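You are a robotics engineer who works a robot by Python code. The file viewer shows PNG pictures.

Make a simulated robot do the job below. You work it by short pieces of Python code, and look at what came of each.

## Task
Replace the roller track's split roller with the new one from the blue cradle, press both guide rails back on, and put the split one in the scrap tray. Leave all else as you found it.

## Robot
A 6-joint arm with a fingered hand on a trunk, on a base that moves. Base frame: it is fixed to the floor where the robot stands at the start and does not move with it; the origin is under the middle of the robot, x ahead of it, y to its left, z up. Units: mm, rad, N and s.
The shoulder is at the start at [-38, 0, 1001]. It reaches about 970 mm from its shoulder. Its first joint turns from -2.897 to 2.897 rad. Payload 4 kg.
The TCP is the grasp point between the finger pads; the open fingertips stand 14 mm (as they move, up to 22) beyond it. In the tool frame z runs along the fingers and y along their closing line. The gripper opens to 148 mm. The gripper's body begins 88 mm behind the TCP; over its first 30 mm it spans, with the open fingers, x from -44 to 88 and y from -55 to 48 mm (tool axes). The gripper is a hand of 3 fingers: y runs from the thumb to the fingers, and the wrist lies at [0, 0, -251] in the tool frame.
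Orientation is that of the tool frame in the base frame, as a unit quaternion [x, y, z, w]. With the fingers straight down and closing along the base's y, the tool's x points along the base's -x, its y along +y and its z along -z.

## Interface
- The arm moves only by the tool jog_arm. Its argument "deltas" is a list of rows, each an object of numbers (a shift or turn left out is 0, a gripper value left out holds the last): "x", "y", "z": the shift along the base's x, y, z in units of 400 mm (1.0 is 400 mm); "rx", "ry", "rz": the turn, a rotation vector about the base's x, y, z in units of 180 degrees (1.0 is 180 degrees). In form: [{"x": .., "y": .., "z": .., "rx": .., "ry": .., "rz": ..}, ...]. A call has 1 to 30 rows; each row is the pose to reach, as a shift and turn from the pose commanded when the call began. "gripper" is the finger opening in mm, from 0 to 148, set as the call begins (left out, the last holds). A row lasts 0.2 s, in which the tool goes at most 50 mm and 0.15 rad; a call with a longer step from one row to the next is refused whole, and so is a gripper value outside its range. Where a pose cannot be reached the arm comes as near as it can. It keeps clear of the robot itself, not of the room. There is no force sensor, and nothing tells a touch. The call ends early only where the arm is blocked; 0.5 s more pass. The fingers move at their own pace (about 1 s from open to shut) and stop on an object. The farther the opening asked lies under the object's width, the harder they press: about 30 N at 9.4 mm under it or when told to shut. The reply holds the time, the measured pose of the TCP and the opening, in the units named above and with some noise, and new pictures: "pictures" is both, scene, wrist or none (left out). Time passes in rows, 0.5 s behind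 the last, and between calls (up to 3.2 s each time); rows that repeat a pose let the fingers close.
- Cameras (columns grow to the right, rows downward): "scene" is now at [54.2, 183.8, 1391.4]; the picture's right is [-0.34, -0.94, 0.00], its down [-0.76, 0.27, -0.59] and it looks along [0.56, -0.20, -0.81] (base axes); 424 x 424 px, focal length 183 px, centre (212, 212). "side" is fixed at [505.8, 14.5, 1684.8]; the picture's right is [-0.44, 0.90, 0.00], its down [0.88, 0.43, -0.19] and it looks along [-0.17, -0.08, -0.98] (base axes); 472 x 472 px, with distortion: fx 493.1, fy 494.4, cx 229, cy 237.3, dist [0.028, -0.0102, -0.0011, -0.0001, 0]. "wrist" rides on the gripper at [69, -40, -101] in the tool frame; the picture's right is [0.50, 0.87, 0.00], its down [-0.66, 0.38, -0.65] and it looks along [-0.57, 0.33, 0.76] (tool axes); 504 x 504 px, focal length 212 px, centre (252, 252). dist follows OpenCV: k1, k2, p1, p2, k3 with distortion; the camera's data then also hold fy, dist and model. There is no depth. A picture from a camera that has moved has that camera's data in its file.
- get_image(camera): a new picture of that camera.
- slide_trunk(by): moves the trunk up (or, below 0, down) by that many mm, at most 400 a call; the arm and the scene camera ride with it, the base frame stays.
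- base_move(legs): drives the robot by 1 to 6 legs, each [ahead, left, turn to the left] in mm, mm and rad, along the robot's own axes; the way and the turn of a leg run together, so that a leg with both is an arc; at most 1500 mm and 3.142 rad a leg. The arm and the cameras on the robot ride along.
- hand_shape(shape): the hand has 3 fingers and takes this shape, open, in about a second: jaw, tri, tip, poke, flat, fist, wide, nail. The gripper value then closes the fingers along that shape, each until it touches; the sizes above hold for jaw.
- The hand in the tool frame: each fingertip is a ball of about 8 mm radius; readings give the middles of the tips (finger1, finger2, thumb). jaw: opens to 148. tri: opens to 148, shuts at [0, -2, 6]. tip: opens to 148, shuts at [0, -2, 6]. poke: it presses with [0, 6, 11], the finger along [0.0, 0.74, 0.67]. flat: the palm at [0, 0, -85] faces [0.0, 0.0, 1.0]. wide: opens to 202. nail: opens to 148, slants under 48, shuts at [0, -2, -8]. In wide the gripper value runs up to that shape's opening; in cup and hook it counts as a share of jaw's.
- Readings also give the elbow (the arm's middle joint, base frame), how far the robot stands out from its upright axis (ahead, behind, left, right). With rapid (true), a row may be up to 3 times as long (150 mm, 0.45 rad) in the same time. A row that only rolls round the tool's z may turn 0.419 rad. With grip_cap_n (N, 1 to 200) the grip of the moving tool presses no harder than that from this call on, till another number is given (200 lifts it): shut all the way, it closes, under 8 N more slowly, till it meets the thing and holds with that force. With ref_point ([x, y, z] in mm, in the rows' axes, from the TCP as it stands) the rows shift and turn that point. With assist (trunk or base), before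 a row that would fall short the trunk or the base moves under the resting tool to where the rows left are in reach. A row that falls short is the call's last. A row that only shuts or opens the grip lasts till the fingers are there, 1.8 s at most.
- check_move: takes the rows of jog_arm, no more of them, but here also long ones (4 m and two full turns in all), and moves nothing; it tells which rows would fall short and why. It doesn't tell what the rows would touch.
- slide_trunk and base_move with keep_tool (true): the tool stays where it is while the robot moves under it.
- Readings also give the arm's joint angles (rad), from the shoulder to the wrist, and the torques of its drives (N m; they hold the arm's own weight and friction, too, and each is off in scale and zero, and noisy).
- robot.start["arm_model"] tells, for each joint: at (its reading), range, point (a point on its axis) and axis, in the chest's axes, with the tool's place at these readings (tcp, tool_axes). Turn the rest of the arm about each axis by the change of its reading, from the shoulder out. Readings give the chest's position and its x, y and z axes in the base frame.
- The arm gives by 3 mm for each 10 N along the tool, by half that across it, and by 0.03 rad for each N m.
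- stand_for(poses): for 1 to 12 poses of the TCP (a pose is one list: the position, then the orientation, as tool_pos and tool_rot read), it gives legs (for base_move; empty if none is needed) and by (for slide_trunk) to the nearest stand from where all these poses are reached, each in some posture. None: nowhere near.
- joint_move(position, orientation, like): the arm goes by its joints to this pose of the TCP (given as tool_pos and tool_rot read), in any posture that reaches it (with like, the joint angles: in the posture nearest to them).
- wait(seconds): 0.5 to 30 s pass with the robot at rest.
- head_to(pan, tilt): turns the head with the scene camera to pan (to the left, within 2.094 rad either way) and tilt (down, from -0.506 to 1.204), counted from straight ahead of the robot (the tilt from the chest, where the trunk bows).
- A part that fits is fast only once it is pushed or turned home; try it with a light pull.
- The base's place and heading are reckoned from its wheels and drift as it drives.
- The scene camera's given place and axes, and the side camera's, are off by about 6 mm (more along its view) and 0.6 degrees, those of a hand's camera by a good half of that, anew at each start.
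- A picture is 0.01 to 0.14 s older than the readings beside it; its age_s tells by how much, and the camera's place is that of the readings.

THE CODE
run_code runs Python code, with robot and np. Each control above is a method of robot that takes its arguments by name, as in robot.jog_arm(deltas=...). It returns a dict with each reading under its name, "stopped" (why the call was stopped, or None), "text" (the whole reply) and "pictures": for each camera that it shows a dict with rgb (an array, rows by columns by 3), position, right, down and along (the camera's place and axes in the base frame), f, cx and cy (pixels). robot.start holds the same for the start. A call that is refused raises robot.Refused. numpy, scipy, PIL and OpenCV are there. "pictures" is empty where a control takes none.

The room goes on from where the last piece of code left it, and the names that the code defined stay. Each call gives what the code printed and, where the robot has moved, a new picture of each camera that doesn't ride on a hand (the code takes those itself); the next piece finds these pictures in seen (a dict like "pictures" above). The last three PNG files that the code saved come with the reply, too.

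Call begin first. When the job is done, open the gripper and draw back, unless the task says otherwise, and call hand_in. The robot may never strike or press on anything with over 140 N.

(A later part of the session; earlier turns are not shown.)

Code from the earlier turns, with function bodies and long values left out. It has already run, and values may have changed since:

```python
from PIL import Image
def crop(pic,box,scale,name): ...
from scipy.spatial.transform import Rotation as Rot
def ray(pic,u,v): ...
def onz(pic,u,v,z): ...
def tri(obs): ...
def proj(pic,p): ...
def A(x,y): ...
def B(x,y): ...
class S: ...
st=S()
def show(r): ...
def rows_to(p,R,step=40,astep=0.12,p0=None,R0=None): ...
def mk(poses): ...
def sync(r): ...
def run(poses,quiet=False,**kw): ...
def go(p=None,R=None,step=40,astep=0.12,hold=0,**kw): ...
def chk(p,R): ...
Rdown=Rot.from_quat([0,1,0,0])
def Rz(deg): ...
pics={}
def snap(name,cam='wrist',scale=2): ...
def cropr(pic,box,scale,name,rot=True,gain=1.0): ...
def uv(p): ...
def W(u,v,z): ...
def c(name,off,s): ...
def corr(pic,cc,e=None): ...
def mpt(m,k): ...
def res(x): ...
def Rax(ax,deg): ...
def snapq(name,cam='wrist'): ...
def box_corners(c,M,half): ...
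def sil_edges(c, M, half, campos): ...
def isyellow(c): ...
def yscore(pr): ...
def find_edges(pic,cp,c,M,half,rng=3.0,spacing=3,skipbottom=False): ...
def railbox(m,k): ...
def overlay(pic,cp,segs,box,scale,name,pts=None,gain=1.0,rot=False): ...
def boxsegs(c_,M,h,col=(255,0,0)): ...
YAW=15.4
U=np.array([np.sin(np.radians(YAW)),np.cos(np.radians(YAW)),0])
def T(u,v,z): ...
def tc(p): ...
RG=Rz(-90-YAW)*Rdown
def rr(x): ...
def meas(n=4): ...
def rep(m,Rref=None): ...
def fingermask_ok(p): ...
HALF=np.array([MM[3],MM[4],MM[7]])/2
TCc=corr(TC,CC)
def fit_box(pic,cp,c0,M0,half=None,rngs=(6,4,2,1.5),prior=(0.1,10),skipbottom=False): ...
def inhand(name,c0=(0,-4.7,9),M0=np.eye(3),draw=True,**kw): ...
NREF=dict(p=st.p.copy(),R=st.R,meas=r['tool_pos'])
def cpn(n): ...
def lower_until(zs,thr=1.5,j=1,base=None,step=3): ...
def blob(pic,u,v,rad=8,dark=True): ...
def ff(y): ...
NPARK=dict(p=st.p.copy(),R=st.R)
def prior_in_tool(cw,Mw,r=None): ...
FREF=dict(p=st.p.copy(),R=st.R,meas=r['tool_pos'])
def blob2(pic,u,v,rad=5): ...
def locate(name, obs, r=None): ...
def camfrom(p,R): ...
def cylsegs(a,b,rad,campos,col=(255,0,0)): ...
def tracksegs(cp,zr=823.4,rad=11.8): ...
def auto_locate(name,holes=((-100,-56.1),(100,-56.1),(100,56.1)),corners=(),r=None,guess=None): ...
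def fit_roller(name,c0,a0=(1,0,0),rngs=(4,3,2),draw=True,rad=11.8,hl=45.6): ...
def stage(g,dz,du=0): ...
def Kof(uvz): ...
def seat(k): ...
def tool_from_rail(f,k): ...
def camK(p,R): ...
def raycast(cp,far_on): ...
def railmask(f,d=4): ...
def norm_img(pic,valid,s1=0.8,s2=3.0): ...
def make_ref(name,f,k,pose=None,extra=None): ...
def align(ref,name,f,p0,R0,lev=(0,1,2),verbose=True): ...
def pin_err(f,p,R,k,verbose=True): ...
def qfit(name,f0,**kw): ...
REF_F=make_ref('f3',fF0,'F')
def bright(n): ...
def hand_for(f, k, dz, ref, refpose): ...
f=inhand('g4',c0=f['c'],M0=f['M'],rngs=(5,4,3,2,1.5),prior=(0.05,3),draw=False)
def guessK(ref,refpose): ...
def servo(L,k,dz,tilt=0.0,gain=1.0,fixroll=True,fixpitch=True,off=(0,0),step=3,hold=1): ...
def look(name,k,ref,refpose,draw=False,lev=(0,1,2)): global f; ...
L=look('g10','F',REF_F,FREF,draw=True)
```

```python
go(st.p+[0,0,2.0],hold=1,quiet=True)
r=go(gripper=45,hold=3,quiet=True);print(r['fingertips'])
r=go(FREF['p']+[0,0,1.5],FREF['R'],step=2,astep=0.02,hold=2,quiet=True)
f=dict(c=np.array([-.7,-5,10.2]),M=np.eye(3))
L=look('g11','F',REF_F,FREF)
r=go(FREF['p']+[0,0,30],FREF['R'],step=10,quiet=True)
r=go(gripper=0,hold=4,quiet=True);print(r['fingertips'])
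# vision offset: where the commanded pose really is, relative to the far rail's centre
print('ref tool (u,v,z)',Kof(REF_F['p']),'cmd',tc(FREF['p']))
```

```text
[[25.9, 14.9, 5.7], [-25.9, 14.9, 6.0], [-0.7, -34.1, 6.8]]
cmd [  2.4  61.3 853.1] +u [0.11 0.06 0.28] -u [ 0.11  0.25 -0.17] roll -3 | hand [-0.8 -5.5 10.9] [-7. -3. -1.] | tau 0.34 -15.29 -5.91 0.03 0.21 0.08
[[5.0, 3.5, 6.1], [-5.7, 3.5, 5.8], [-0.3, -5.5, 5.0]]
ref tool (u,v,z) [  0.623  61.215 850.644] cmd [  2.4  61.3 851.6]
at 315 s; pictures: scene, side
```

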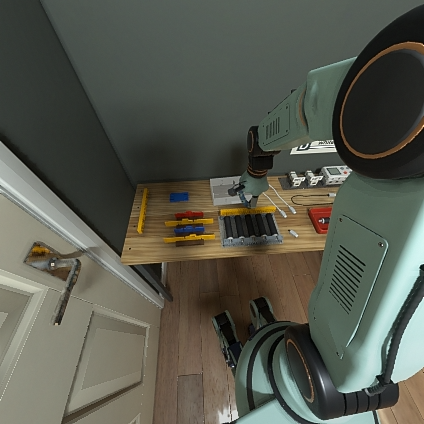

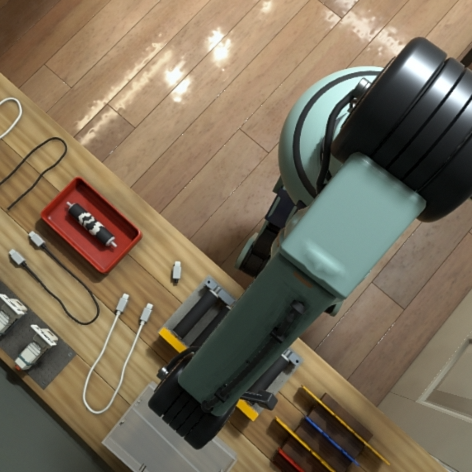

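```python
OFF=np.array([1.8,0.1,1.0])
def press(u,v,Fmax=25,R=None,zmin=852):
    R=FREF['R'] if R is None else R
    go(T(u+OFF[0],v+OFF[1],880),R,step=30,quiet=True)
    r=go(T(u+OFF[0],v+OFF[1],870),R,step=5,hold=1,quiet=True);t0=np.array(r['joint torques'])
    lever=np.linalg.norm(st.p[:2]-[152,99])
    z=870
    while z>zmin:
        z-=2
        r=go(T(u+OFF[0],v+OFF[1],z),R,step=1,quiet=True);t=np.array(r['joint torques']);F=(t[1]-t0[1])/lever*1000
        print(' z',z,'meas',tc(r['tool_pos']).round(1),'F %.1f'%F,'dtau',(t-t0)[[0,1,3,4,5]].round(2),r['fingertips'])
        if F>Fmax or r['stopped']: break
    go(hold=2,quiet=True)
    snapq('pr')
    go(T(u+OFF[0],v+OFF[1],880),R,step=5,quiet=True)
press(92,56.8)
Image.fromarray(pics['pr']['rgb']).resize((1008,1008),Image.LANCZOS).save('a.png')
```

```text
z 868 meas [ 93.4  56.3 870.1] F 6.9 dtau [ 0.1   3.13  1.49  0.02 -0.08] [[5.0, 3.5, 6.1], [-5.7, 3.5, 5.8], [-0.3, -5.5, 5.0]]
 z 866 meas [ 93.1  55.6 867.5] F 12.4 dtau [ 0.07  5.66  2.67  0.04 -0.06] [[5.0, 3.5, 6.1], [-5.7, 3.5, 5.8], [-0.3, -5.5, 5.0]]
 z 864 meas [ 93.2  55.9 867.3] F 14.8 dtau [ 0.08  6.77  3.77  0.04 -0.07] [[4.9, 1.8, 6.2], [-5.0, 2.6, 5.8], [-0.3, -5.5, 5.0]]
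 z 862 meas [ 93.1  55.9 867.3] F 20.0 dtau [ 0.13  9.15  4.37  0.03 -0.2 ] [[4.9, 1.8, 6.2], [-5.0, 2.6, 5.8], [-0.3, -5.5, 5.0]]
 z 860 meas [ 93.1  55.9 867.2] F 24.3 dtau [-0.75 11.1   6.83  0.1   0.23] [[4.9, 1.8, 6.2], [-5.0, 2.6, 5.8], [-0.3, -5.5, 5.0]]
 z 858 meas [ 93.1  56.1 867. ] F 29.2 dtau [-0.83 13.36  8.19  0.11  0.26] [[4.9, 1.8, 6.2], [-5.0, 2.6, 5.8], [-0.5, -6.2, 6.2]]
at 323 s; pictures: scene, side, a.png
```

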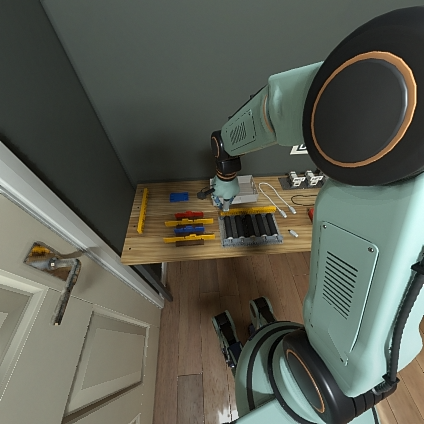

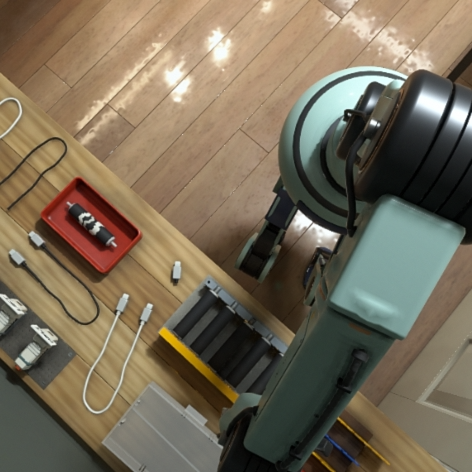

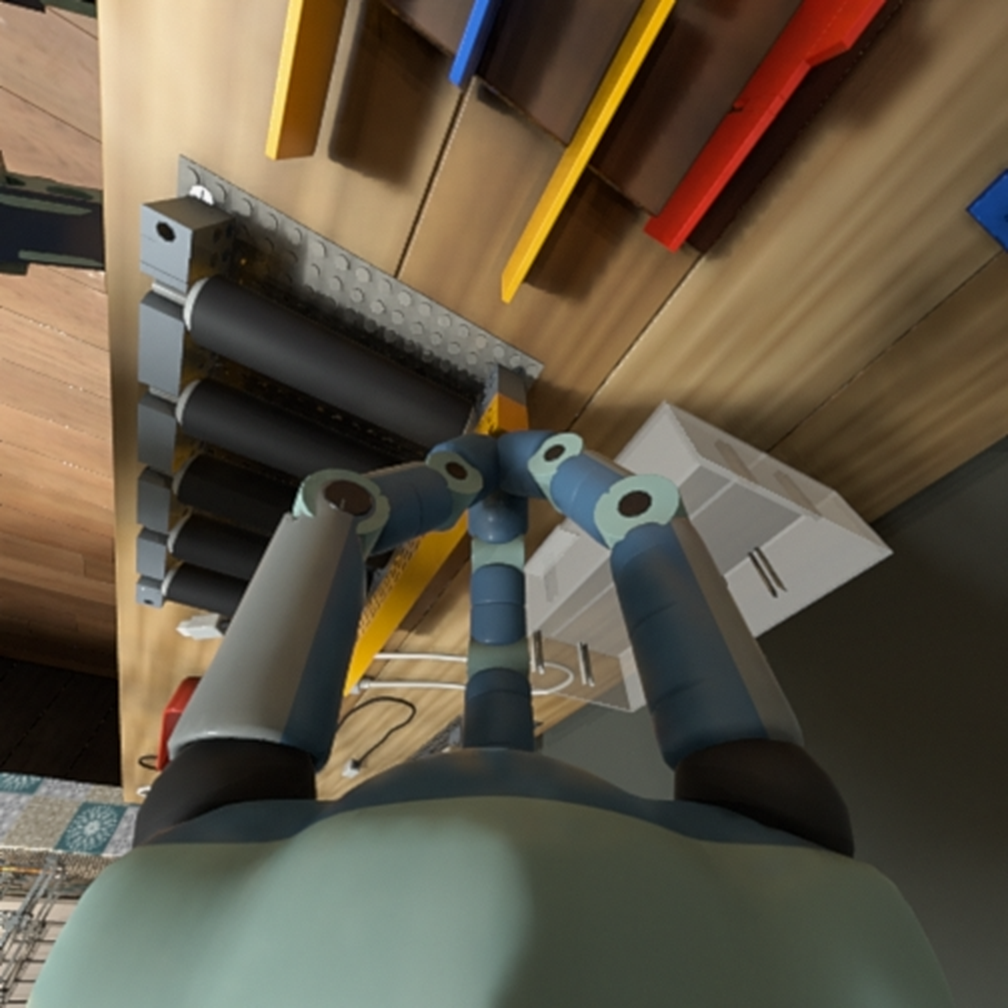

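```python
press(-92,56.8)
press(0,56.8,Fmax=22)
r=go(FREF['p']+[0,0,30],FREF['R'],gripper=45,hold=3,quiet=True)
r=go(FREF['p']+[0,0,1.5],FREF['R'],step=7,hold=2,quiet=True)
f=dict(c=np.array([-.7,-5,10.2]),M=np.eye(3))
L=look('g12','F',REF_F,FREF);L=look('g12','F',REF_F,FREF)
```

```text
z 868 meas [-91.   56.2 868.9] F 7.9 dtau [-0.39  3.51  1.4   0.05 -0.06] [[4.3, 3.0, 6.2], [-5.0, 3.4, 6.6], [-0.3, -6.0, 4.9]]
 z 866 meas [-91.1  56.2 868.8] F 12.8 dtau [-0.65  5.65  2.47 -0.06 -0.01] [[4.3, 3.0, 6.2], [-5.7, 2.2, 5.6], [-0.3, -6.0, 4.9]]
 z 864 meas [-91.1  56.1 868.8] F 17.4 dtau [-0.62  7.73  4.89  0.    0.29] [[4.3, 3.0, 6.2], [-5.7, 2.2, 5.6], [-0.3, -6.0, 4.9]]
 z 862 meas [-91.   56.2 868.7] F 21.1 dtau [-0.77  9.34  5.31 -0.02  0.26] [[4.3, 3.0, 6.2], [-5.7, 2.2, 5.6], [-0.3, -6.0, 4.9]]
 z 860 meas [-89.6  56.5 869.2] F 26.5 dtau [-0.97 11.74  6.29 -0.05  0.16] [[4.3, 3.0, 6.2], [-5.7, 2.2, 5.6], [-0.3, -6.0, 4.9]]
 z 868 meas [  1.1  57.7 869.3] F 6.0 dtau [ 0.5   2.64  1.45 -0.01 -0.06] [[4.9, 2.0, 5.5], [-4.4, 2.0, 5.6], [-0.3, -6.0, 4.9]]
 z 866 meas [  1.1  57.5 869.3] F 7.4 dtau [-0.27  3.24  2.8   0.03  0.42] [[5.2, 3.1, 6.1], [-4.5, 3.5, 5.6], [-0.3, -6.0, 4.9]]
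 z 864 meas [  1.2  57.7 869.2] F 12.9 dtau [-0.45  5.67  4.05  0.05  0.32] [[4.8, 2.0, 5.7], [-4.7, 1.9, 6.0], [-0.3, -6.0, 4.9]]
 z 862 meas [  1.2  57.8 869.1] F 20.4 dtau [-0.36  8.97  5.56  0.11  0.27] [[4.8, 2.0, 5.7], [-4.7, 1.9, 6.0], [-0.3, -6.0, 4.9]]
 z 860 meas [  1.2  57.8 869. ] F 25.5 dtau [-0.57 11.22  6.46  0.12  0.27] [[4.8, 2.0, 5.7], [-4.7, 1.9, 6.0], [-0.3, -6.0, 4.9]]
cmd [  2.4  61.3 853.1] +u [-0.04 -0.07  0.27] -u [-0.04  0.09 -0.11] roll -2 | hand [-0.7 -5.4 10.8] [-6. -3. -1.] | tau 0.16 -15.85 -5.52 0.02 0.18 0.07
cmd [  2.4  61.3 853.1] +u [-0.04 -0.05  0.22] -u [-0.04  0.09 -0.09] roll -2 | hand [-0.7 -5.4 10.8] [-6. -4. -0.] | tau 0.16 -15.85 -5.52 0.02 0.18 0.07
at 340 s; pictures: scene, side
```

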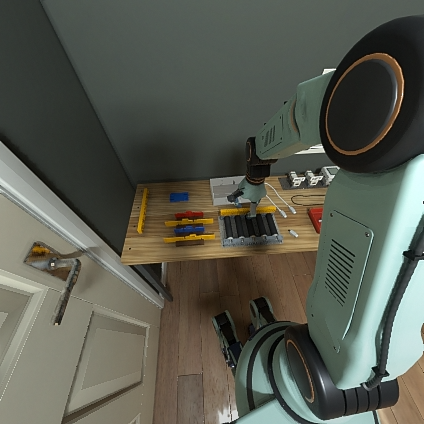

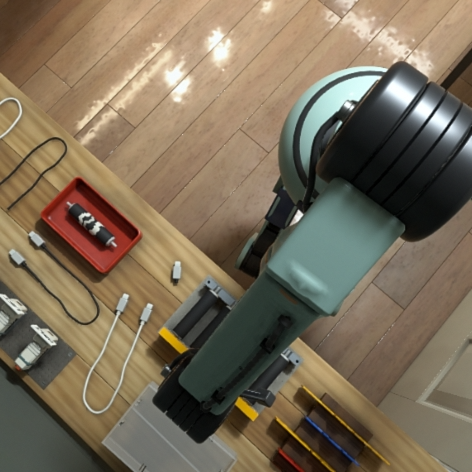

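```python
fN0=qfit('n3',dict(c=np.array([0,-4.75,8.9]),M=np.eye(3)))
REF_N=make_ref('n3',fN0,'N')
ft=fN0
for n,dz in [('n2',0),('n4',0),('n5_0',3),('n5_1',6),('n5_2',9)]:
    ft=qfit(n,ft);p,R=align(REF_N,n,ft,REF_N['p']+[0,0,dz],REF_N['R'],verbose=False);pin_err(ft,p,R,'N')
r=go(st.p+[0,0,25],step=8,quiet=True)
r=go(T(0,50,920),RG,quiet=True)
r=go(T(190,40,920),RG,quiet=True)
r=go(T(350,90,915),Rz(-30-YAW)*Rdown,quiet=True,gripper=42)
Rp=Rot.from_rotvec([0,0,0.011])*NPARK['R'];pp=NPARK['p']+NPARK['R'].apply([1.3,-0.2,0])
r=go(pp+[0,0,70],Rp,quiet=True)
r=go(pp+[0,0,25],Rp,step=15,hold=2)
snapq('h1');f=inhand(bright('h1'),c0=(0,-5.5,34.5),M0=Rot.from_rotvec([0,-.02,0]).as_matrix(),rngs=(5,4,3,2,1.5),prior=(0.02,2))
```

```text
pin +u (du,dv,dz) [ 0.05   0.086 -0.1  ]  pin -u [0.05  0.009 0.066] roll -1 mrad
  pin +u (du,dv,dz) [-0.061 -0.033  0.457]  pin -u [-0.06   0.151 -0.077] roll -8 mrad
  pin +u (du,dv,dz) [ 0.139 -0.262  2.726]  pin -u [ 0.139 -0.154  3.135] roll -37 mrad
  pin +u (du,dv,dz) [ 0.066 -0.338  4.382]  pin -u [ 0.066 -0.224  4.422] roll -32 mrad
  pin +u (du,dv,dz) [-0.182  0.749  7.707]  pin -u [-0.16  -1.983  6.429] roll -27 mrad
t 348.1 pos [746.3, 392.3, 851.9] rot [0.128, 0.992, 0.001, 0.0] gap 42.1 stopped None
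h1b rail in tool [-0.376 -5.018 35.054] rot mrad [  3.854 -25.973   1.95 ] n 316 res 0.12 sd [3.325 3.867 1.123] [0.139 0.086 0.319]
at 348 s; pictures: scene, side, h1b.png
```

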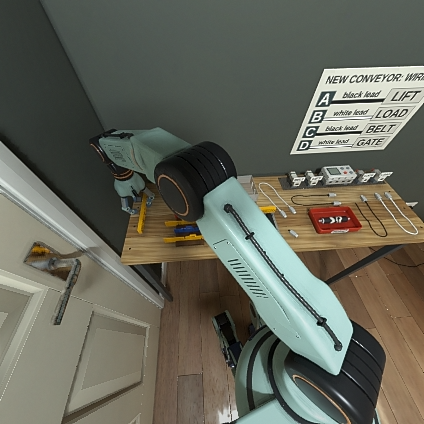

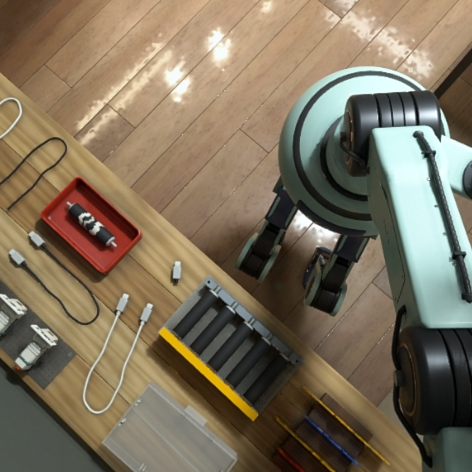

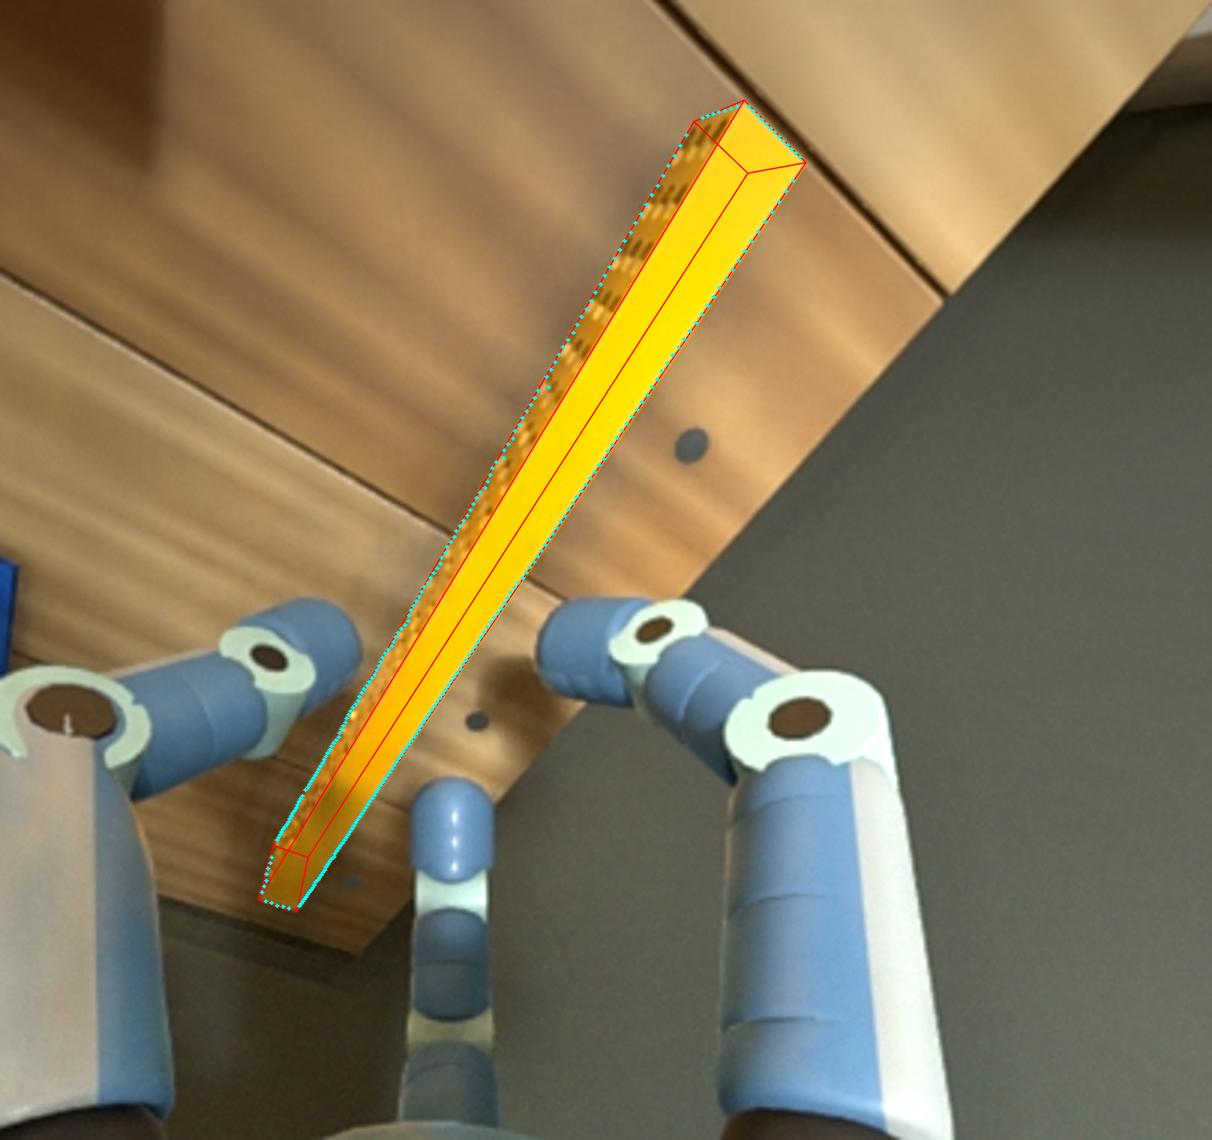

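```python
r=go(st.p+st.R.apply([-0.4,0.3,0])+[0,0,-25.4],step=6,hold=2,quiet=True)
snapq('h2');f=inhand(bright('h2'),c0=(0,-5.3,9.5),M0=f['M'],rngs=(4,3,2,1.5),prior=(0.03,2),draw=False)
r=go(gripper=26,hold=2,quiet=True);print(r['fingertips'])
r=go(gripper=0,hold=3,quiet=True);print(r['fingertips'],r['joint torques'])
r=go(st.p+[0,0,10],step=3,hold=2,quiet=True);print(r['fingertips'])
snapq('h3');f=inhand(bright('h3'),c0=f['c'],M0=f['M'],rngs=(5,4,3,2,1.5),prior=(0.03,2))
```

```text
h2b rail in tool [-0.185 -5.154  9.166] rot mrad [  5.172 -22.67    1.695] n 356 res 0.11 sd [3.049 2.395 0.86 ] [0.116 0.072 0.218]
[[17.8, 10.6, 5.3], [-18.3, 11.1, 6.8], [0.0, -20.8, 5.6]]
[[3.4, 6.6, 4.5], [-7.8, 4.7, 3.3], [0.5, -17.4, 5.4]] [-2.46, -24.74, 0.26, -7.1, 0.03, 0.14, 0.07]
[[3.4, 6.6, 4.5], [-7.8, 4.7, 3.3], [0.5, -17.4, 5.4]]
h3b rail in tool [-2.486 -6.158  7.514] rot mrad [-29.733 -23.015 104.142] n 292 res 0.13 sd [3.634 2.556 1.106] [0.132 0.1   0.223]
at 354 s; pictures: scene, side, h3b.png
```

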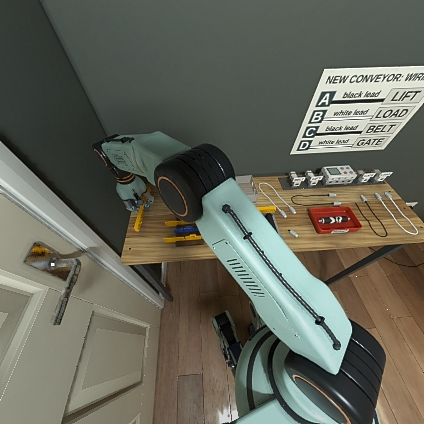

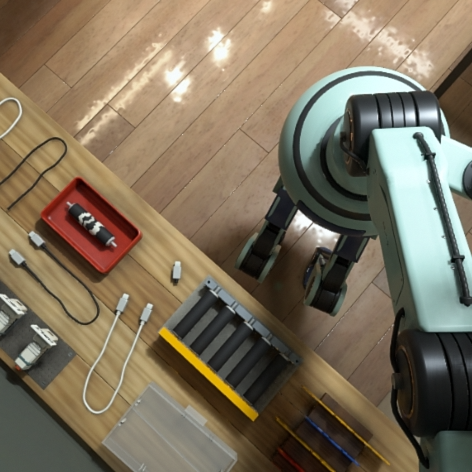

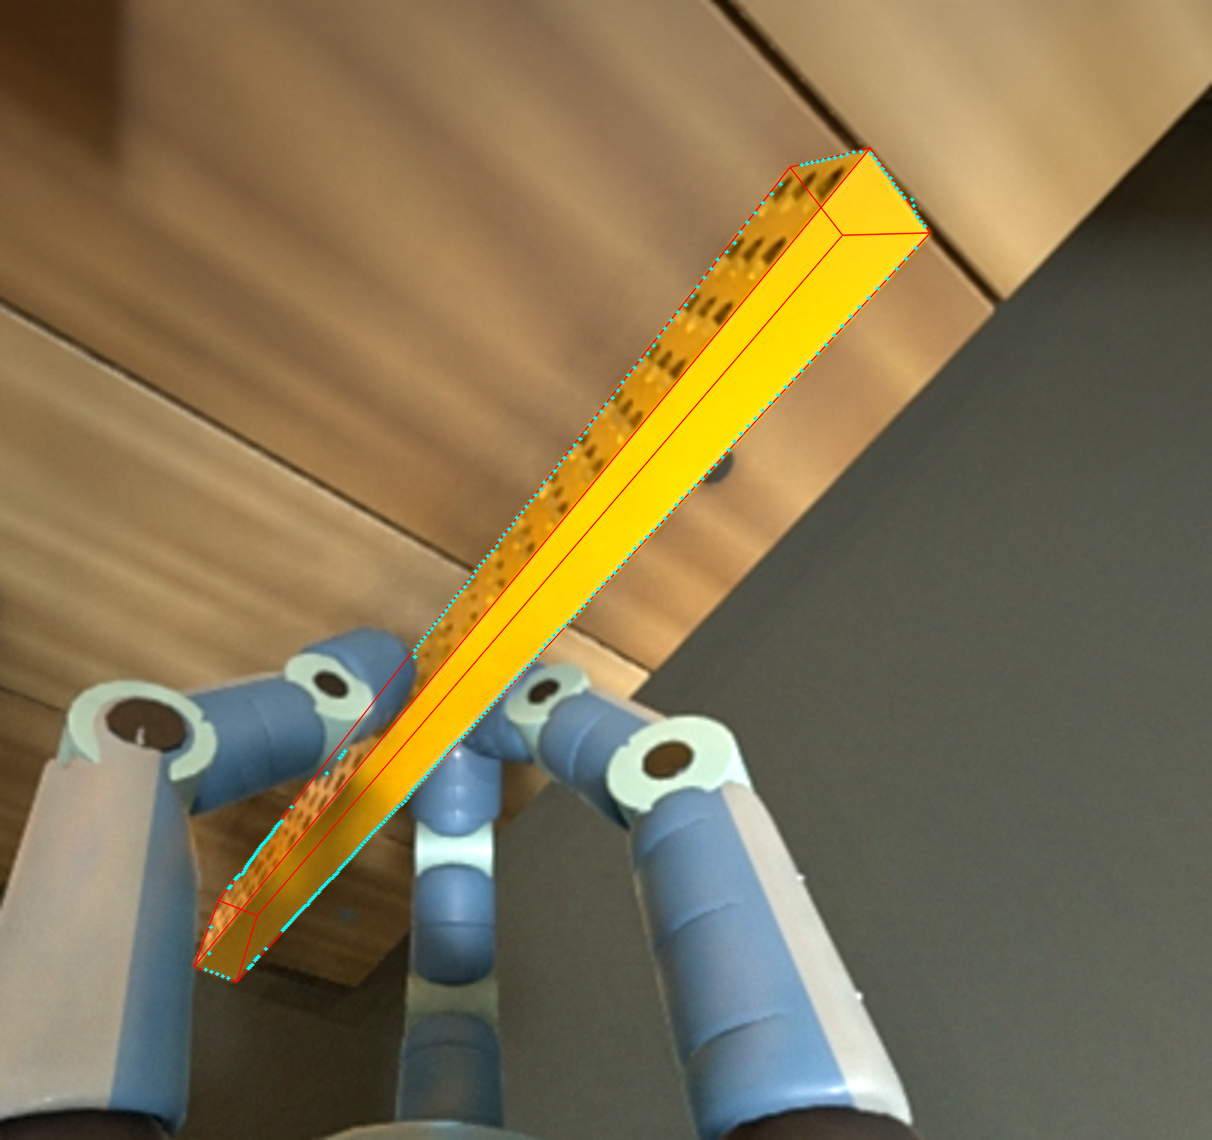

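```python
for i in range(2):
    r=robot.wait(seconds=3);print(r['fingertips'])
    snapq('h4');f=inhand(bright('h4'),c0=f['c'],M0=f['M'],rngs=(3,2,1.5),prior=(0.03,2),draw=False)
```

```text
[[3.4, 6.6, 4.5], [-7.8, 4.7, 3.3], [0.5, -17.4, 5.4]]
h4b rail in tool [-2.162 -6.078  7.73 ] rot mrad [-24.633 -31.583 107.554] n 307 res 0.13 sd [3.457 2.408 1.144] [0.135 0.095 0.211]
[[3.4, 6.6, 4.5], [-7.8, 4.7, 3.3], [0.5, -17.4, 5.4]]
h4b rail in tool [-2.283 -6.145  7.565] rot mrad [-26.507 -29.81  106.864] n 306 res 0.15 sd [3.416 2.36  1.11 ] [0.13  0.094 0.209]
at 360 s; pictures: scene, side
```

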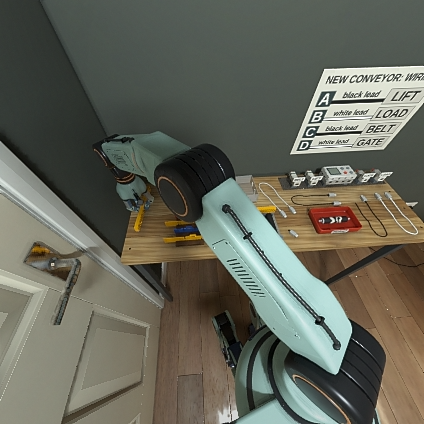

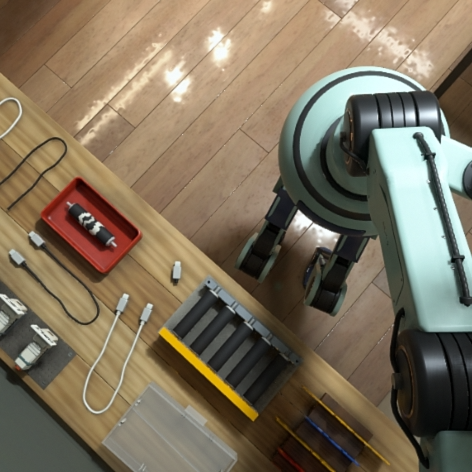

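```python
r=go(st.p+[0,0,20],step=8,quiet=True)
p=st.p.copy();p[2]=915
ps=rows_to(p,st.R,step=15)
ps+=rows_to(T(350,80,918),Rz(-20-YAW)*Rdown,step=20,astep=0.12,p0=ps[-1][0],R0=ps[-1][1])
ps+=rows_to(T(190,0,920),RG,step=25,astep=0.12,p0=ps[-1][0],R0=ps[-1][1])
ps+=rows_to(T(0,-50,912),Rz(6)*RG,step=25,p0=ps[-1][0],R0=ps[-1][1])
r=run(ps,quiet=True)
snapq('h5');f=inhand('h5',c0=f['c'],M0=f['M'],rngs=(5,4,3,2,1.5),prior=(0.05,3),draw=False)
NREF2=dict(p=NREF['p'],R=NREF['R'])
ph,Rh=hand_for(f,'N',20,REF_N,NREF2)
print(tc(ph))
r=go(ph,Rh,step=10,hold=2);print(r['fingertips'])
L=look('h6','N',REF_N,NREF2,draw=True)
align(REF_N,'h6',f,L['p'],L['R'],lev=(2,));
```

```text
h5 rail in tool [-3.583 -6.919  5.369] rot mrad [-30.224 -10.316  96.274] n 322 res 0.31 sd [4.388 2.688 1.274] [0.141 0.119 0.266]
[  6.2   -49.116 867.243]
t 368.6 pos [482.0, 47.7, 866.1] rot [0.767, 0.642, -0.008, -0.014] gap 12.7 stopped None
[[3.4, 6.6, 4.5], [-6.3, 5.8, 2.8], [-0.5, -16.4, 5.1]]
cmd [  6.2  -49.12 867.24] +u [ 0.12  0.37 19.7 ] -u [ 0.12  0.48 18.63] roll 1 | hand [-3.7 -6.7  5.7] [-29.  -4.  95.] | tau 0.25 -10.61 -5.57 0.05 0.21 0.07
  align h6 n 19813 res 0.20 dp(u,v,z) [ 4.307  2.267 15.723] drot [33.674  6.96  93.08 ]
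at 369 s; pictures: scene, side, h6.png
```

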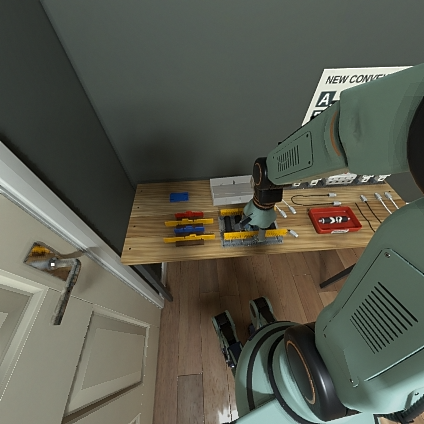

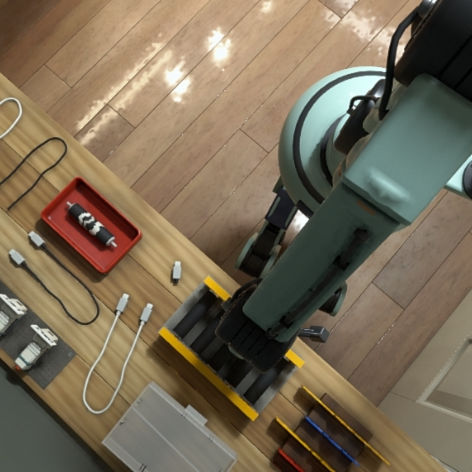

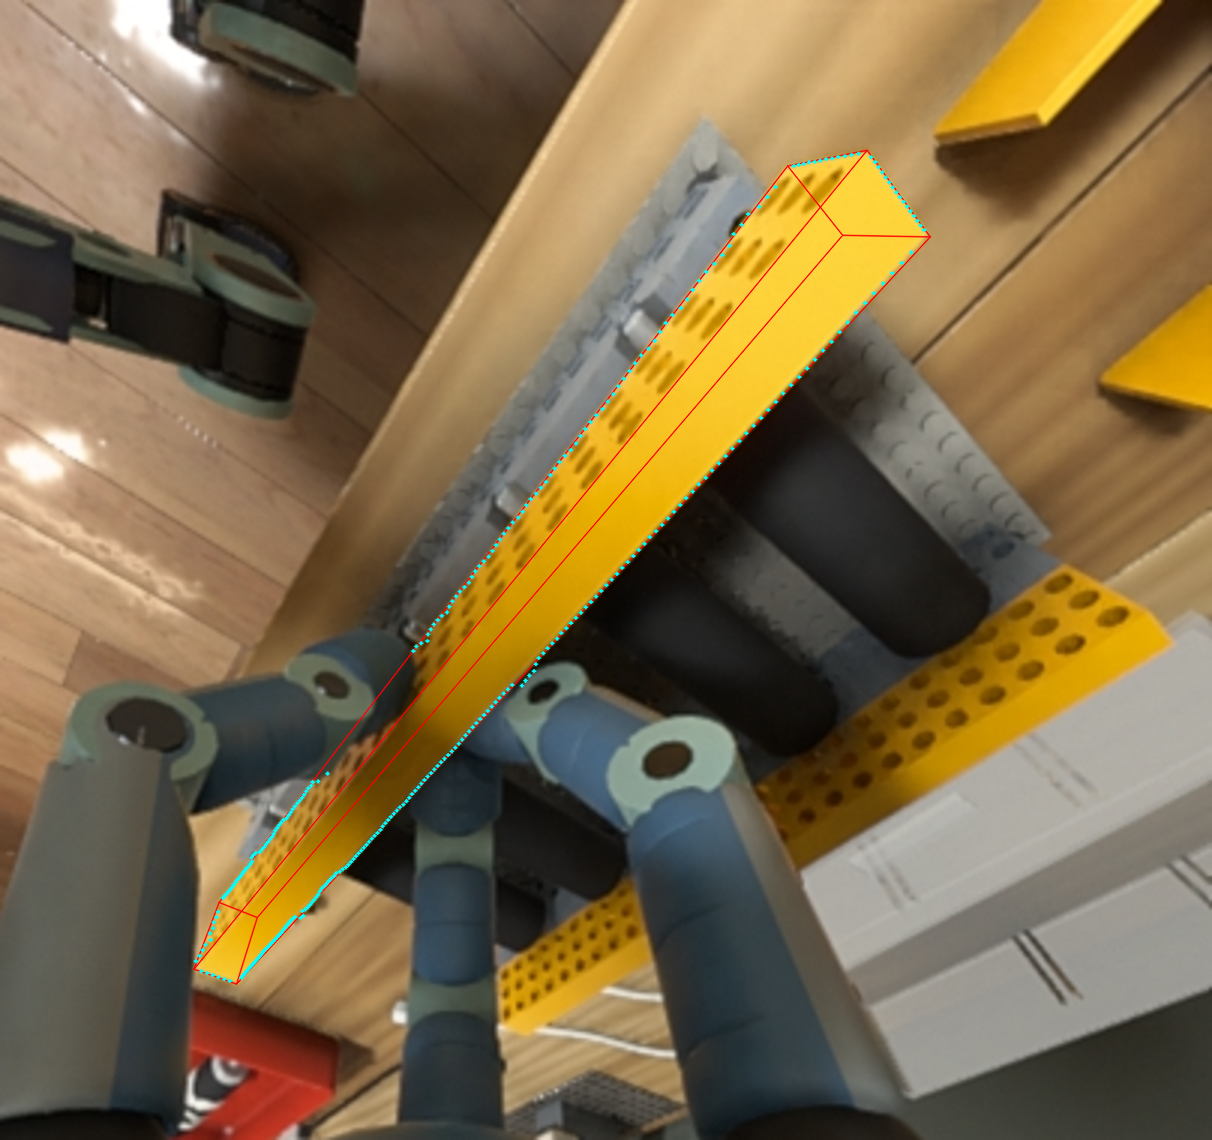

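```python
servo(L,'N',13,gain=0.45,fixroll=False,fixpitch=True);L=look('h7','N',REF_N,NREF2)
for dz in (11,9.8,8.8,8):
    servo(L,'N',min(dz,L['e'][:,2].mean()-0.3),gain=0.4,fixroll=False,fixpitch=False);L=look('h7','N',REF_N,NREF2)
```

```text
cmd [  6.28 -49.31 861.06] +u [ 0.13  0.8  14.08] -u [ 0.13  0.86 13.2 ] roll 3 | hand [-3.7 -6.7  5.8] [-26.  -4.  95.] | tau -0.14 -10.75 -5.23 0.0 0.19 0.05
cmd [  6.22 -49.64 858.42] +u [ 0.22 -0.01 11.08] -u [ 0.22  0.05 10.41] roll 6 | hand [-3.6 -6.7  5.8] [-25.  -5.  95.] | tau 0.12 -10.6 -5.55 0.03 0.15 0.06
cmd [  6.13 -49.64 857.47] +u [0.2  0.05 9.98] -u [0.2  0.05 9.45] roll 8 | hand [-3.6 -6.6  5.9] [-23.  -6.  95.] | tau -0.18 -10.66 -5.16 0.04 0.16 0.06
cmd [  6.05 -49.66 856.55] +u [ 0.27 -0.01  8.95] -u [ 0.27 -0.05  8.5 ] roll 8 | hand [-3.6 -6.6  5.9] [-22.  -6.  95.] | tau 0.12 -11.14 -5.37 0.04 0.27 0.07
cmd [  5.95 -49.65 855.83] +u [ 0.21 -0.01  7.99] -u [0.21 0.02 7.53] roll 7 | hand [-3.6 -6.6  5.9] [-23.  -6.  95.] | tau -0.18 -10.68 -5.09 0.03 0.17 0.06
at 372 s; pictures: scene, side
```

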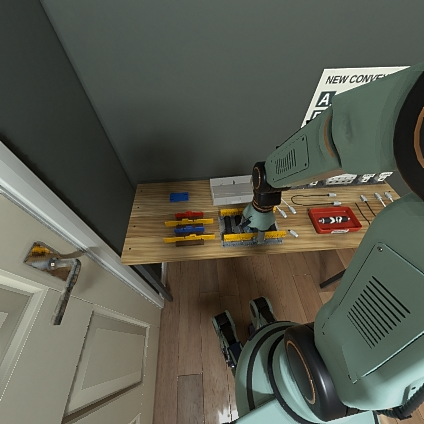

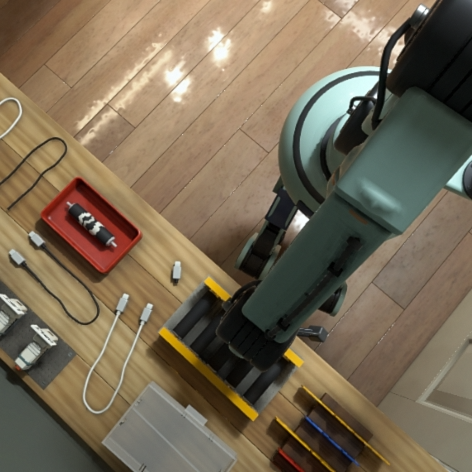

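```python
for i in range(6):
    go(st.p+[0,0,-1.4]-(0.05*U if i==0 else 0),step=1.5,hold=1,quiet=True);L=look('h8','N',REF_N,NREF2)
    if st.last['joint torques'][1]>-9.2 or abs(L['e'][0,2]-L['e'][1,2])>3.5: break
print(st.last['fingertips'])
```

```text
cmd [  5.9  -49.65 854.43] +u [ 0.23 -0.01  6.81] -u [0.23 0.02 6.43] roll 8 | hand [-3.6 -6.6  6. ] [-21.  -6.  95.] | tau -0.09 -10.79 -5.09 0.04 0.15 0.06
cmd [  5.9  -49.65 853.03] +u [ 0.07 -0.13  6.32] -u [0.07 0.1  5.58] roll 9 | hand [-3.6 -6.6  5.9] [-21.  -4.  94.] | tau -0.15 -10.94 -5.0 0.11 0.13 0.06
cmd [  5.9  -49.65 851.63] +u [ 0.06 -0.14  4.19] -u [0.06 0.14 3.91] roll 8 | hand [-3.6 -6.6  6. ] [-21.  -6.  93.] | tau -0.06 -10.77 -5.15 0.07 0.14 0.05
cmd [  5.9  -49.65 850.23] +u [ 0.11 -0.01  2.88] -u [0.11 0.08 2.84] roll 8 | hand [-3.5 -6.5  6. ] [-22.  -7.  94.] | tau -0.22 -10.88 -4.95 0.08 0.12 0.06
cmd [  5.9  -49.65 848.83] +u [0.13 0.11 1.41] -u [0.13 0.2  1.45] roll 3 | hand [-3.5 -6.5  6. ] [-26.  -8.  94.] | tau -0.11 -10.77 -4.74 0.01 0.3 0.07
cmd [  5.9  -49.65 847.43] +u [0.16 0.14 1.07] -u [0.16 0.19 1.41] roll 3 | hand [-3.5 -6.5  6.1] [-25.  -9.  95.] | tau -0.08 -10.2 -4.33 0.02 0.17 0.07
[[3.4, 6.6, 4.5], [-6.3, 5.8, 2.8], [-0.5, -16.4, 5.1]]
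at 375 s; pictures: scene, side
```

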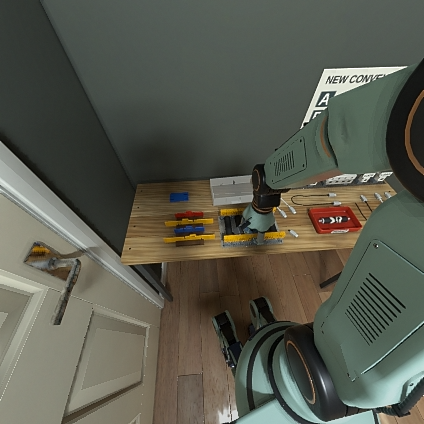

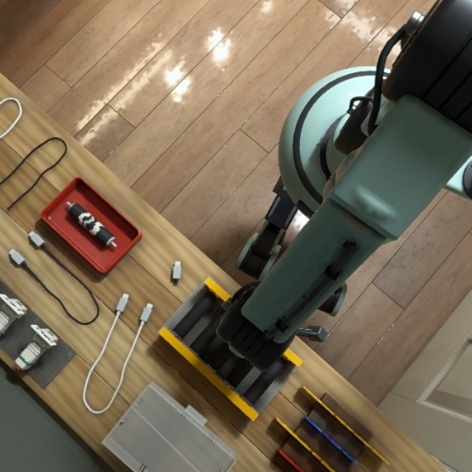

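```python
go(st.p+[0,0,0.7],hold=1,quiet=True)
r=go(gripper=45,hold=3,quiet=True);print(r['fingertips'])
r=go(st.p+[0,0,25],step=6,quiet=True)
r=go(NREF['p']+[0,0,22],NREF['R'],quiet=True)
r=go(NREF['p']+[0,0,1.0],NREF['R'],step=6,hold=2,quiet=True)
f=dict(c=np.array([0,-4.8,9.9]),M=np.eye(3))
L=look('h9','N',REF_N,NREF2)
r=go(NREF['p']+[0,0,30],NREF['R'],step=10,quiet=True)
r=go(gripper=0,hold=4,quiet=True)
print('ref tool (u,v,z)',Kof(REF_N['p']),'cmd',tc(NREF['p']))
OFF=tc(NREF['p'])-Kof(REF_N['p']);print(OFF)
press(92,-55.4,R=NREF['R']);press(-92,-55.4,R=NREF['R']);press(0,-55.4,Fmax=22,R=NREF['R'])
r=go(NREF['p']+[0,0,30],NREF['R'],gripper=45,hold=3,quiet=True)
r=go(NREF['p']+[0,0,1.0],NREF['R'],step=7,hold=2,quiet=True)
L=look('h10','N',REF_N,NREF2);L=look('h10','N',REF_N,NREF2,draw=True)
```

```text
[[26.0, 15.2, 5.2], [-26.1, 14.8, 6.3], [0.1, -31.1, 5.7]]
cmd [  2.  -51.1 852. ] +u [ 0.14 -0.19  0.11] -u [ 0.14 -0.1  -0.08] roll -1 | hand [ 0.1 -5.4 10.1] [ 1. -5.  3.] | tau -0.08 -10.82 -4.94 0.01 0.14 0.08
ref tool (u,v,z) [ -0.015 -51.379 849.928] cmd [  2.  -51.1 851. ]
[2.015 0.279 1.072]
 z 868 meas [ 92.8 -56.9 869.6] F 8.8 dtau [0.07 3.09 1.27 0.   0.04] [[4.1, 3.5, 6.4], [-6.0, 2.7, 4.8], [0.1, -3.7, 5.4]]
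 z 866 meas [ 92.9 -56.8 869.5] F 11.4 dtau [ 0.13  4.    1.77 -0.05 -0.02] [[4.1, 3.5, 6.4], [-6.0, 2.7, 4.8], [0.1, -3.7, 5.4]]
 z 864 meas [ 93.2 -56.7 869.3] F 17.3 dtau [ 0.    6.05  2.87 -0.01 -0.22] [[2.1, 4.4, 6.1], [-6.0, 2.7, 4.8], [0.1, -3.7, 5.4]]
 z 862 meas [ 93.2 -56.7 869.2] F 22.8 dtau [ 0.07  8.01  4.12 -0.01 -0.41] [[2.1, 4.4, 6.1], [-6.0, 2.7, 4.8], [0.1, -3.7, 5.4]]
 z 860 meas [ 92.8 -55.8 867.7] F 25.5 dtau [ 0.11  8.93  5.17 -0.07 -0.46] [[2.1, 4.4, 6.1], [-6.0, 2.7, 4.8], [0.1, -3.7, 5.4]]
 z 868 meas [-90.  -55.1 868.3] F 10.6 dtau [0.04 3.52 1.45 0.   0.02] [[2.9, 4.6, 6.1], [-6.0, 2.7, 4.8], [0.1, -3.7, 5.4]]
 z 866 meas [-89.9 -55.  868.2] F 13.4 dtau [-0.39  4.44  1.94 -0.04 -0.09] [[2.9, 4.6, 6.1], [-6.0, 2.7, 4.8], [0.1, -3.7, 5.4]]
 z 864 meas [-90.1 -55.7 869.3] F 18.7 dtau [-0.4   6.23  3.24 -0.13 -0.26] [[2.7, 3.4, 5.9], [-6.0, 2.7, 4.8], [0.1, -3.7, 5.4]]
 z 862 meas [-90.1 -55.6 869.2] F 23.9 dtau [-0.87  7.95  4.45  0.01 -0.4 ] [[2.7, 3.4, 5.9], [-6.0, 2.7, 4.8], [0.1, -3.7, 5.4]]
 z 860 meas [-90.1 -55.6 869.1] F 30.5 dtau [ 0.85 10.15  5.5  -0.49 -0.75] [[2.7, 3.4, 5.9], [-6.0, 2.7, 4.8], [0.1, -3.7, 5.4]]
 z 868 meas [ -0.4 -55.3 869. ] F 8.8 dtau [ 0.19  2.91  1.53 -0.03 -0.09] [[2.8, 5.2, 6.3], [-6.0, 2.7, 4.8], [0.1, -3.7, 5.4]]
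 z 866 meas [ -0.3 -55.3 868.9] F 12.3 dtau [-0.26  4.06  1.84 -0.09 -0.14] [[2.9, 4.0, 6.2], [-6.0, 2.7, 4.8], [0.1, -3.7, 5.4]]
 z 864 meas [ -0.3 -55.2 868.8] F 18.4 dtau [-0.17  6.05  2.85 -0.04 -0.3 ] [[2.9, 4.0, 6.2], [-6.0, 2.7, 4.8], [0.1, -3.7, 5.4]]
 z 862 meas [ -0.2 -55.1 868.7] F 23.4 dtau [-0.38  7.71  3.95 -0.09 -0.42] [[2.9, 4.0, 6.2], [-6.0, 2.7, 4.8], [0.1, -3.7, 5.4]]
cmd [  2.  -51.1 852. ] +u [-0.05 -0.02  0.17] -u [-0.05  0.07 -0.03] roll -3 | hand [-0.1 -5.1 10.1] [ 0. -5.  3.] | tau -0.26 -10.33 -4.88 0.05 0.1 0.09
cmd [  2.  -51.1 852. ] +u [-0.03 -0.02  0.15] -u [-0.03  0.1  -0.06] roll -3 | hand [-0.1 -5.1 10.2] [ 1. -5.  3.] | tau -0.26 -10.33 -4.88 0.05 0.1 0.09
at 407 s; pictures: scene, side, h10.png
```

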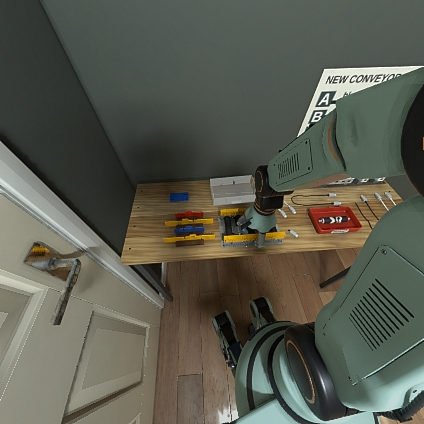

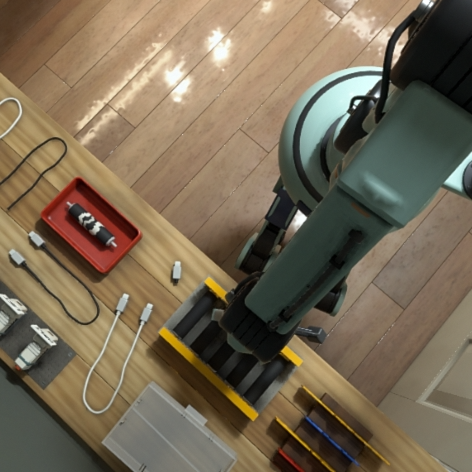

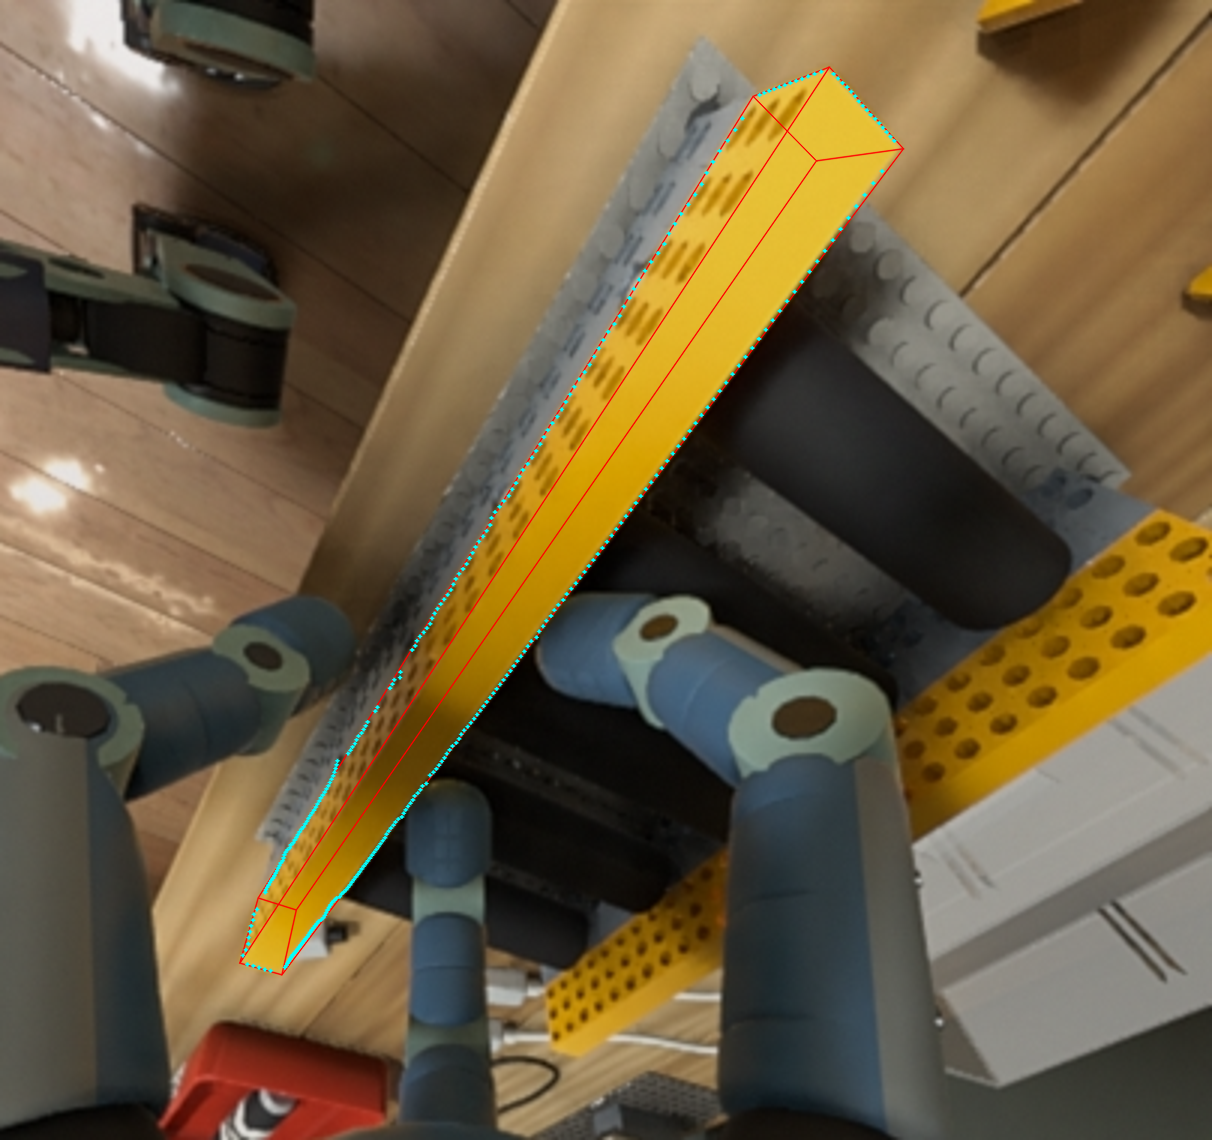

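```python
def pulltest(k,ref,refpose):
    global f
    print('rest torque',st.last['joint torques'])
    r=go(gripper=25,hold=2,quiet=True);L=look('pt',k,ref,refpose);print('  hand z',L['p'][2].round(2),r['fingertips'])
    r=go(gripper=18,hold=2,quiet=True);L=look('pt',k,ref,refpose);print('  hand z',L['p'][2].round(2),r['fingertips'])
    for i in range(2):
        if L['e'][:,2].mean()>0.8: break
        r=go(st.p+[0,0,0.7],hold=2,quiet=True);L=look('pt',k,ref,refpose);print('  hand z',L['p'][2].round(2),r['fingertips'])
    r=go(refpose['p']+[0,0,1.0],hold=1,quiet=True)
    r=go(gripper=45,hold=3,quiet=True);L=look('pt',k,ref,refpose);print('  hand z',L['p'][2].round(2))
print('hand z',L['p'][2])
pulltest('N',REF_N,NREF2)
```

```text
hand z 851.1802069284633
rest torque [-0.26, -10.33, 0.32, -4.88, 0.05, 0.1, 0.09]
cmd [  2.  -51.1 852. ] +u [-0.12 -0.07  0.63] -u [-0.12  0.12 -0.21] roll -10 | hand [-0.1 -5.5 10.5] [-6. -2.  2.] | tau -0.27 -9.96 -4.79 0.01 0.36 0.11
  hand z 851.66 [[13.5, 7.9, 4.3], [-12.1, 7.9, 4.1], [-0.3, -18.2, 5.2]]
cmd [  2.  -51.1 852. ] +u [-0.11 -0.06  0.75] -u [-0.11  0.17 -0.22] roll -10 | hand [-0.2 -5.8 10. ] [-8. -1.  2.] | tau -0.02 -10.24 -4.27 -0.01 0.68 0.08
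  hand z 851.26 [[8.2, 5.4, 2.4], [-6.8, 6.4, 1.3], [0.4, -17.1, 4.5]]
cmd [  2.  -51.1 852.7] +u [-0.14 -0.1   0.91] -u [-0.14  0.2  -0.26] roll -12 | hand [-0.2 -5.7 10.3] [-9. -0.  2.] | tau -0.2 -9.37 -3.84 -0.03 0.55 0.07
  hand z 851.61 [[8.8, 7.1, 2.2], [-9.2, 7.4, 2.9], [0.4, -17.1, 4.5]]
cmd [  2.  -51.1 853.4] +u [-0.08 -0.06  0.63] -u [-0.08  0.15 -0.28] roll -10 | hand [-0.1 -5.9 10.5] [-7. -1.  2.] | tau -0.28 -10.28 -4.44 0.06 0.42 0.06
  hand z 851.69 [[8.8, 7.1, 2.2], [-8.2, 7.7, 3.1], [0.4, -17.1, 4.5]]
cmd [  2.  -51.1 852. ] +u [-0.01 -0.01 -0.17] -u [-0.01  0.04 -0.1 ] roll -0 | hand [ 0.  -4.7  9.9] [ 4. -6.  3.] | tau -0.04 -10.44 -5.17 0.01 0.18 0.07
  hand z 850.79
at 415 s; pictures: scene, side
```

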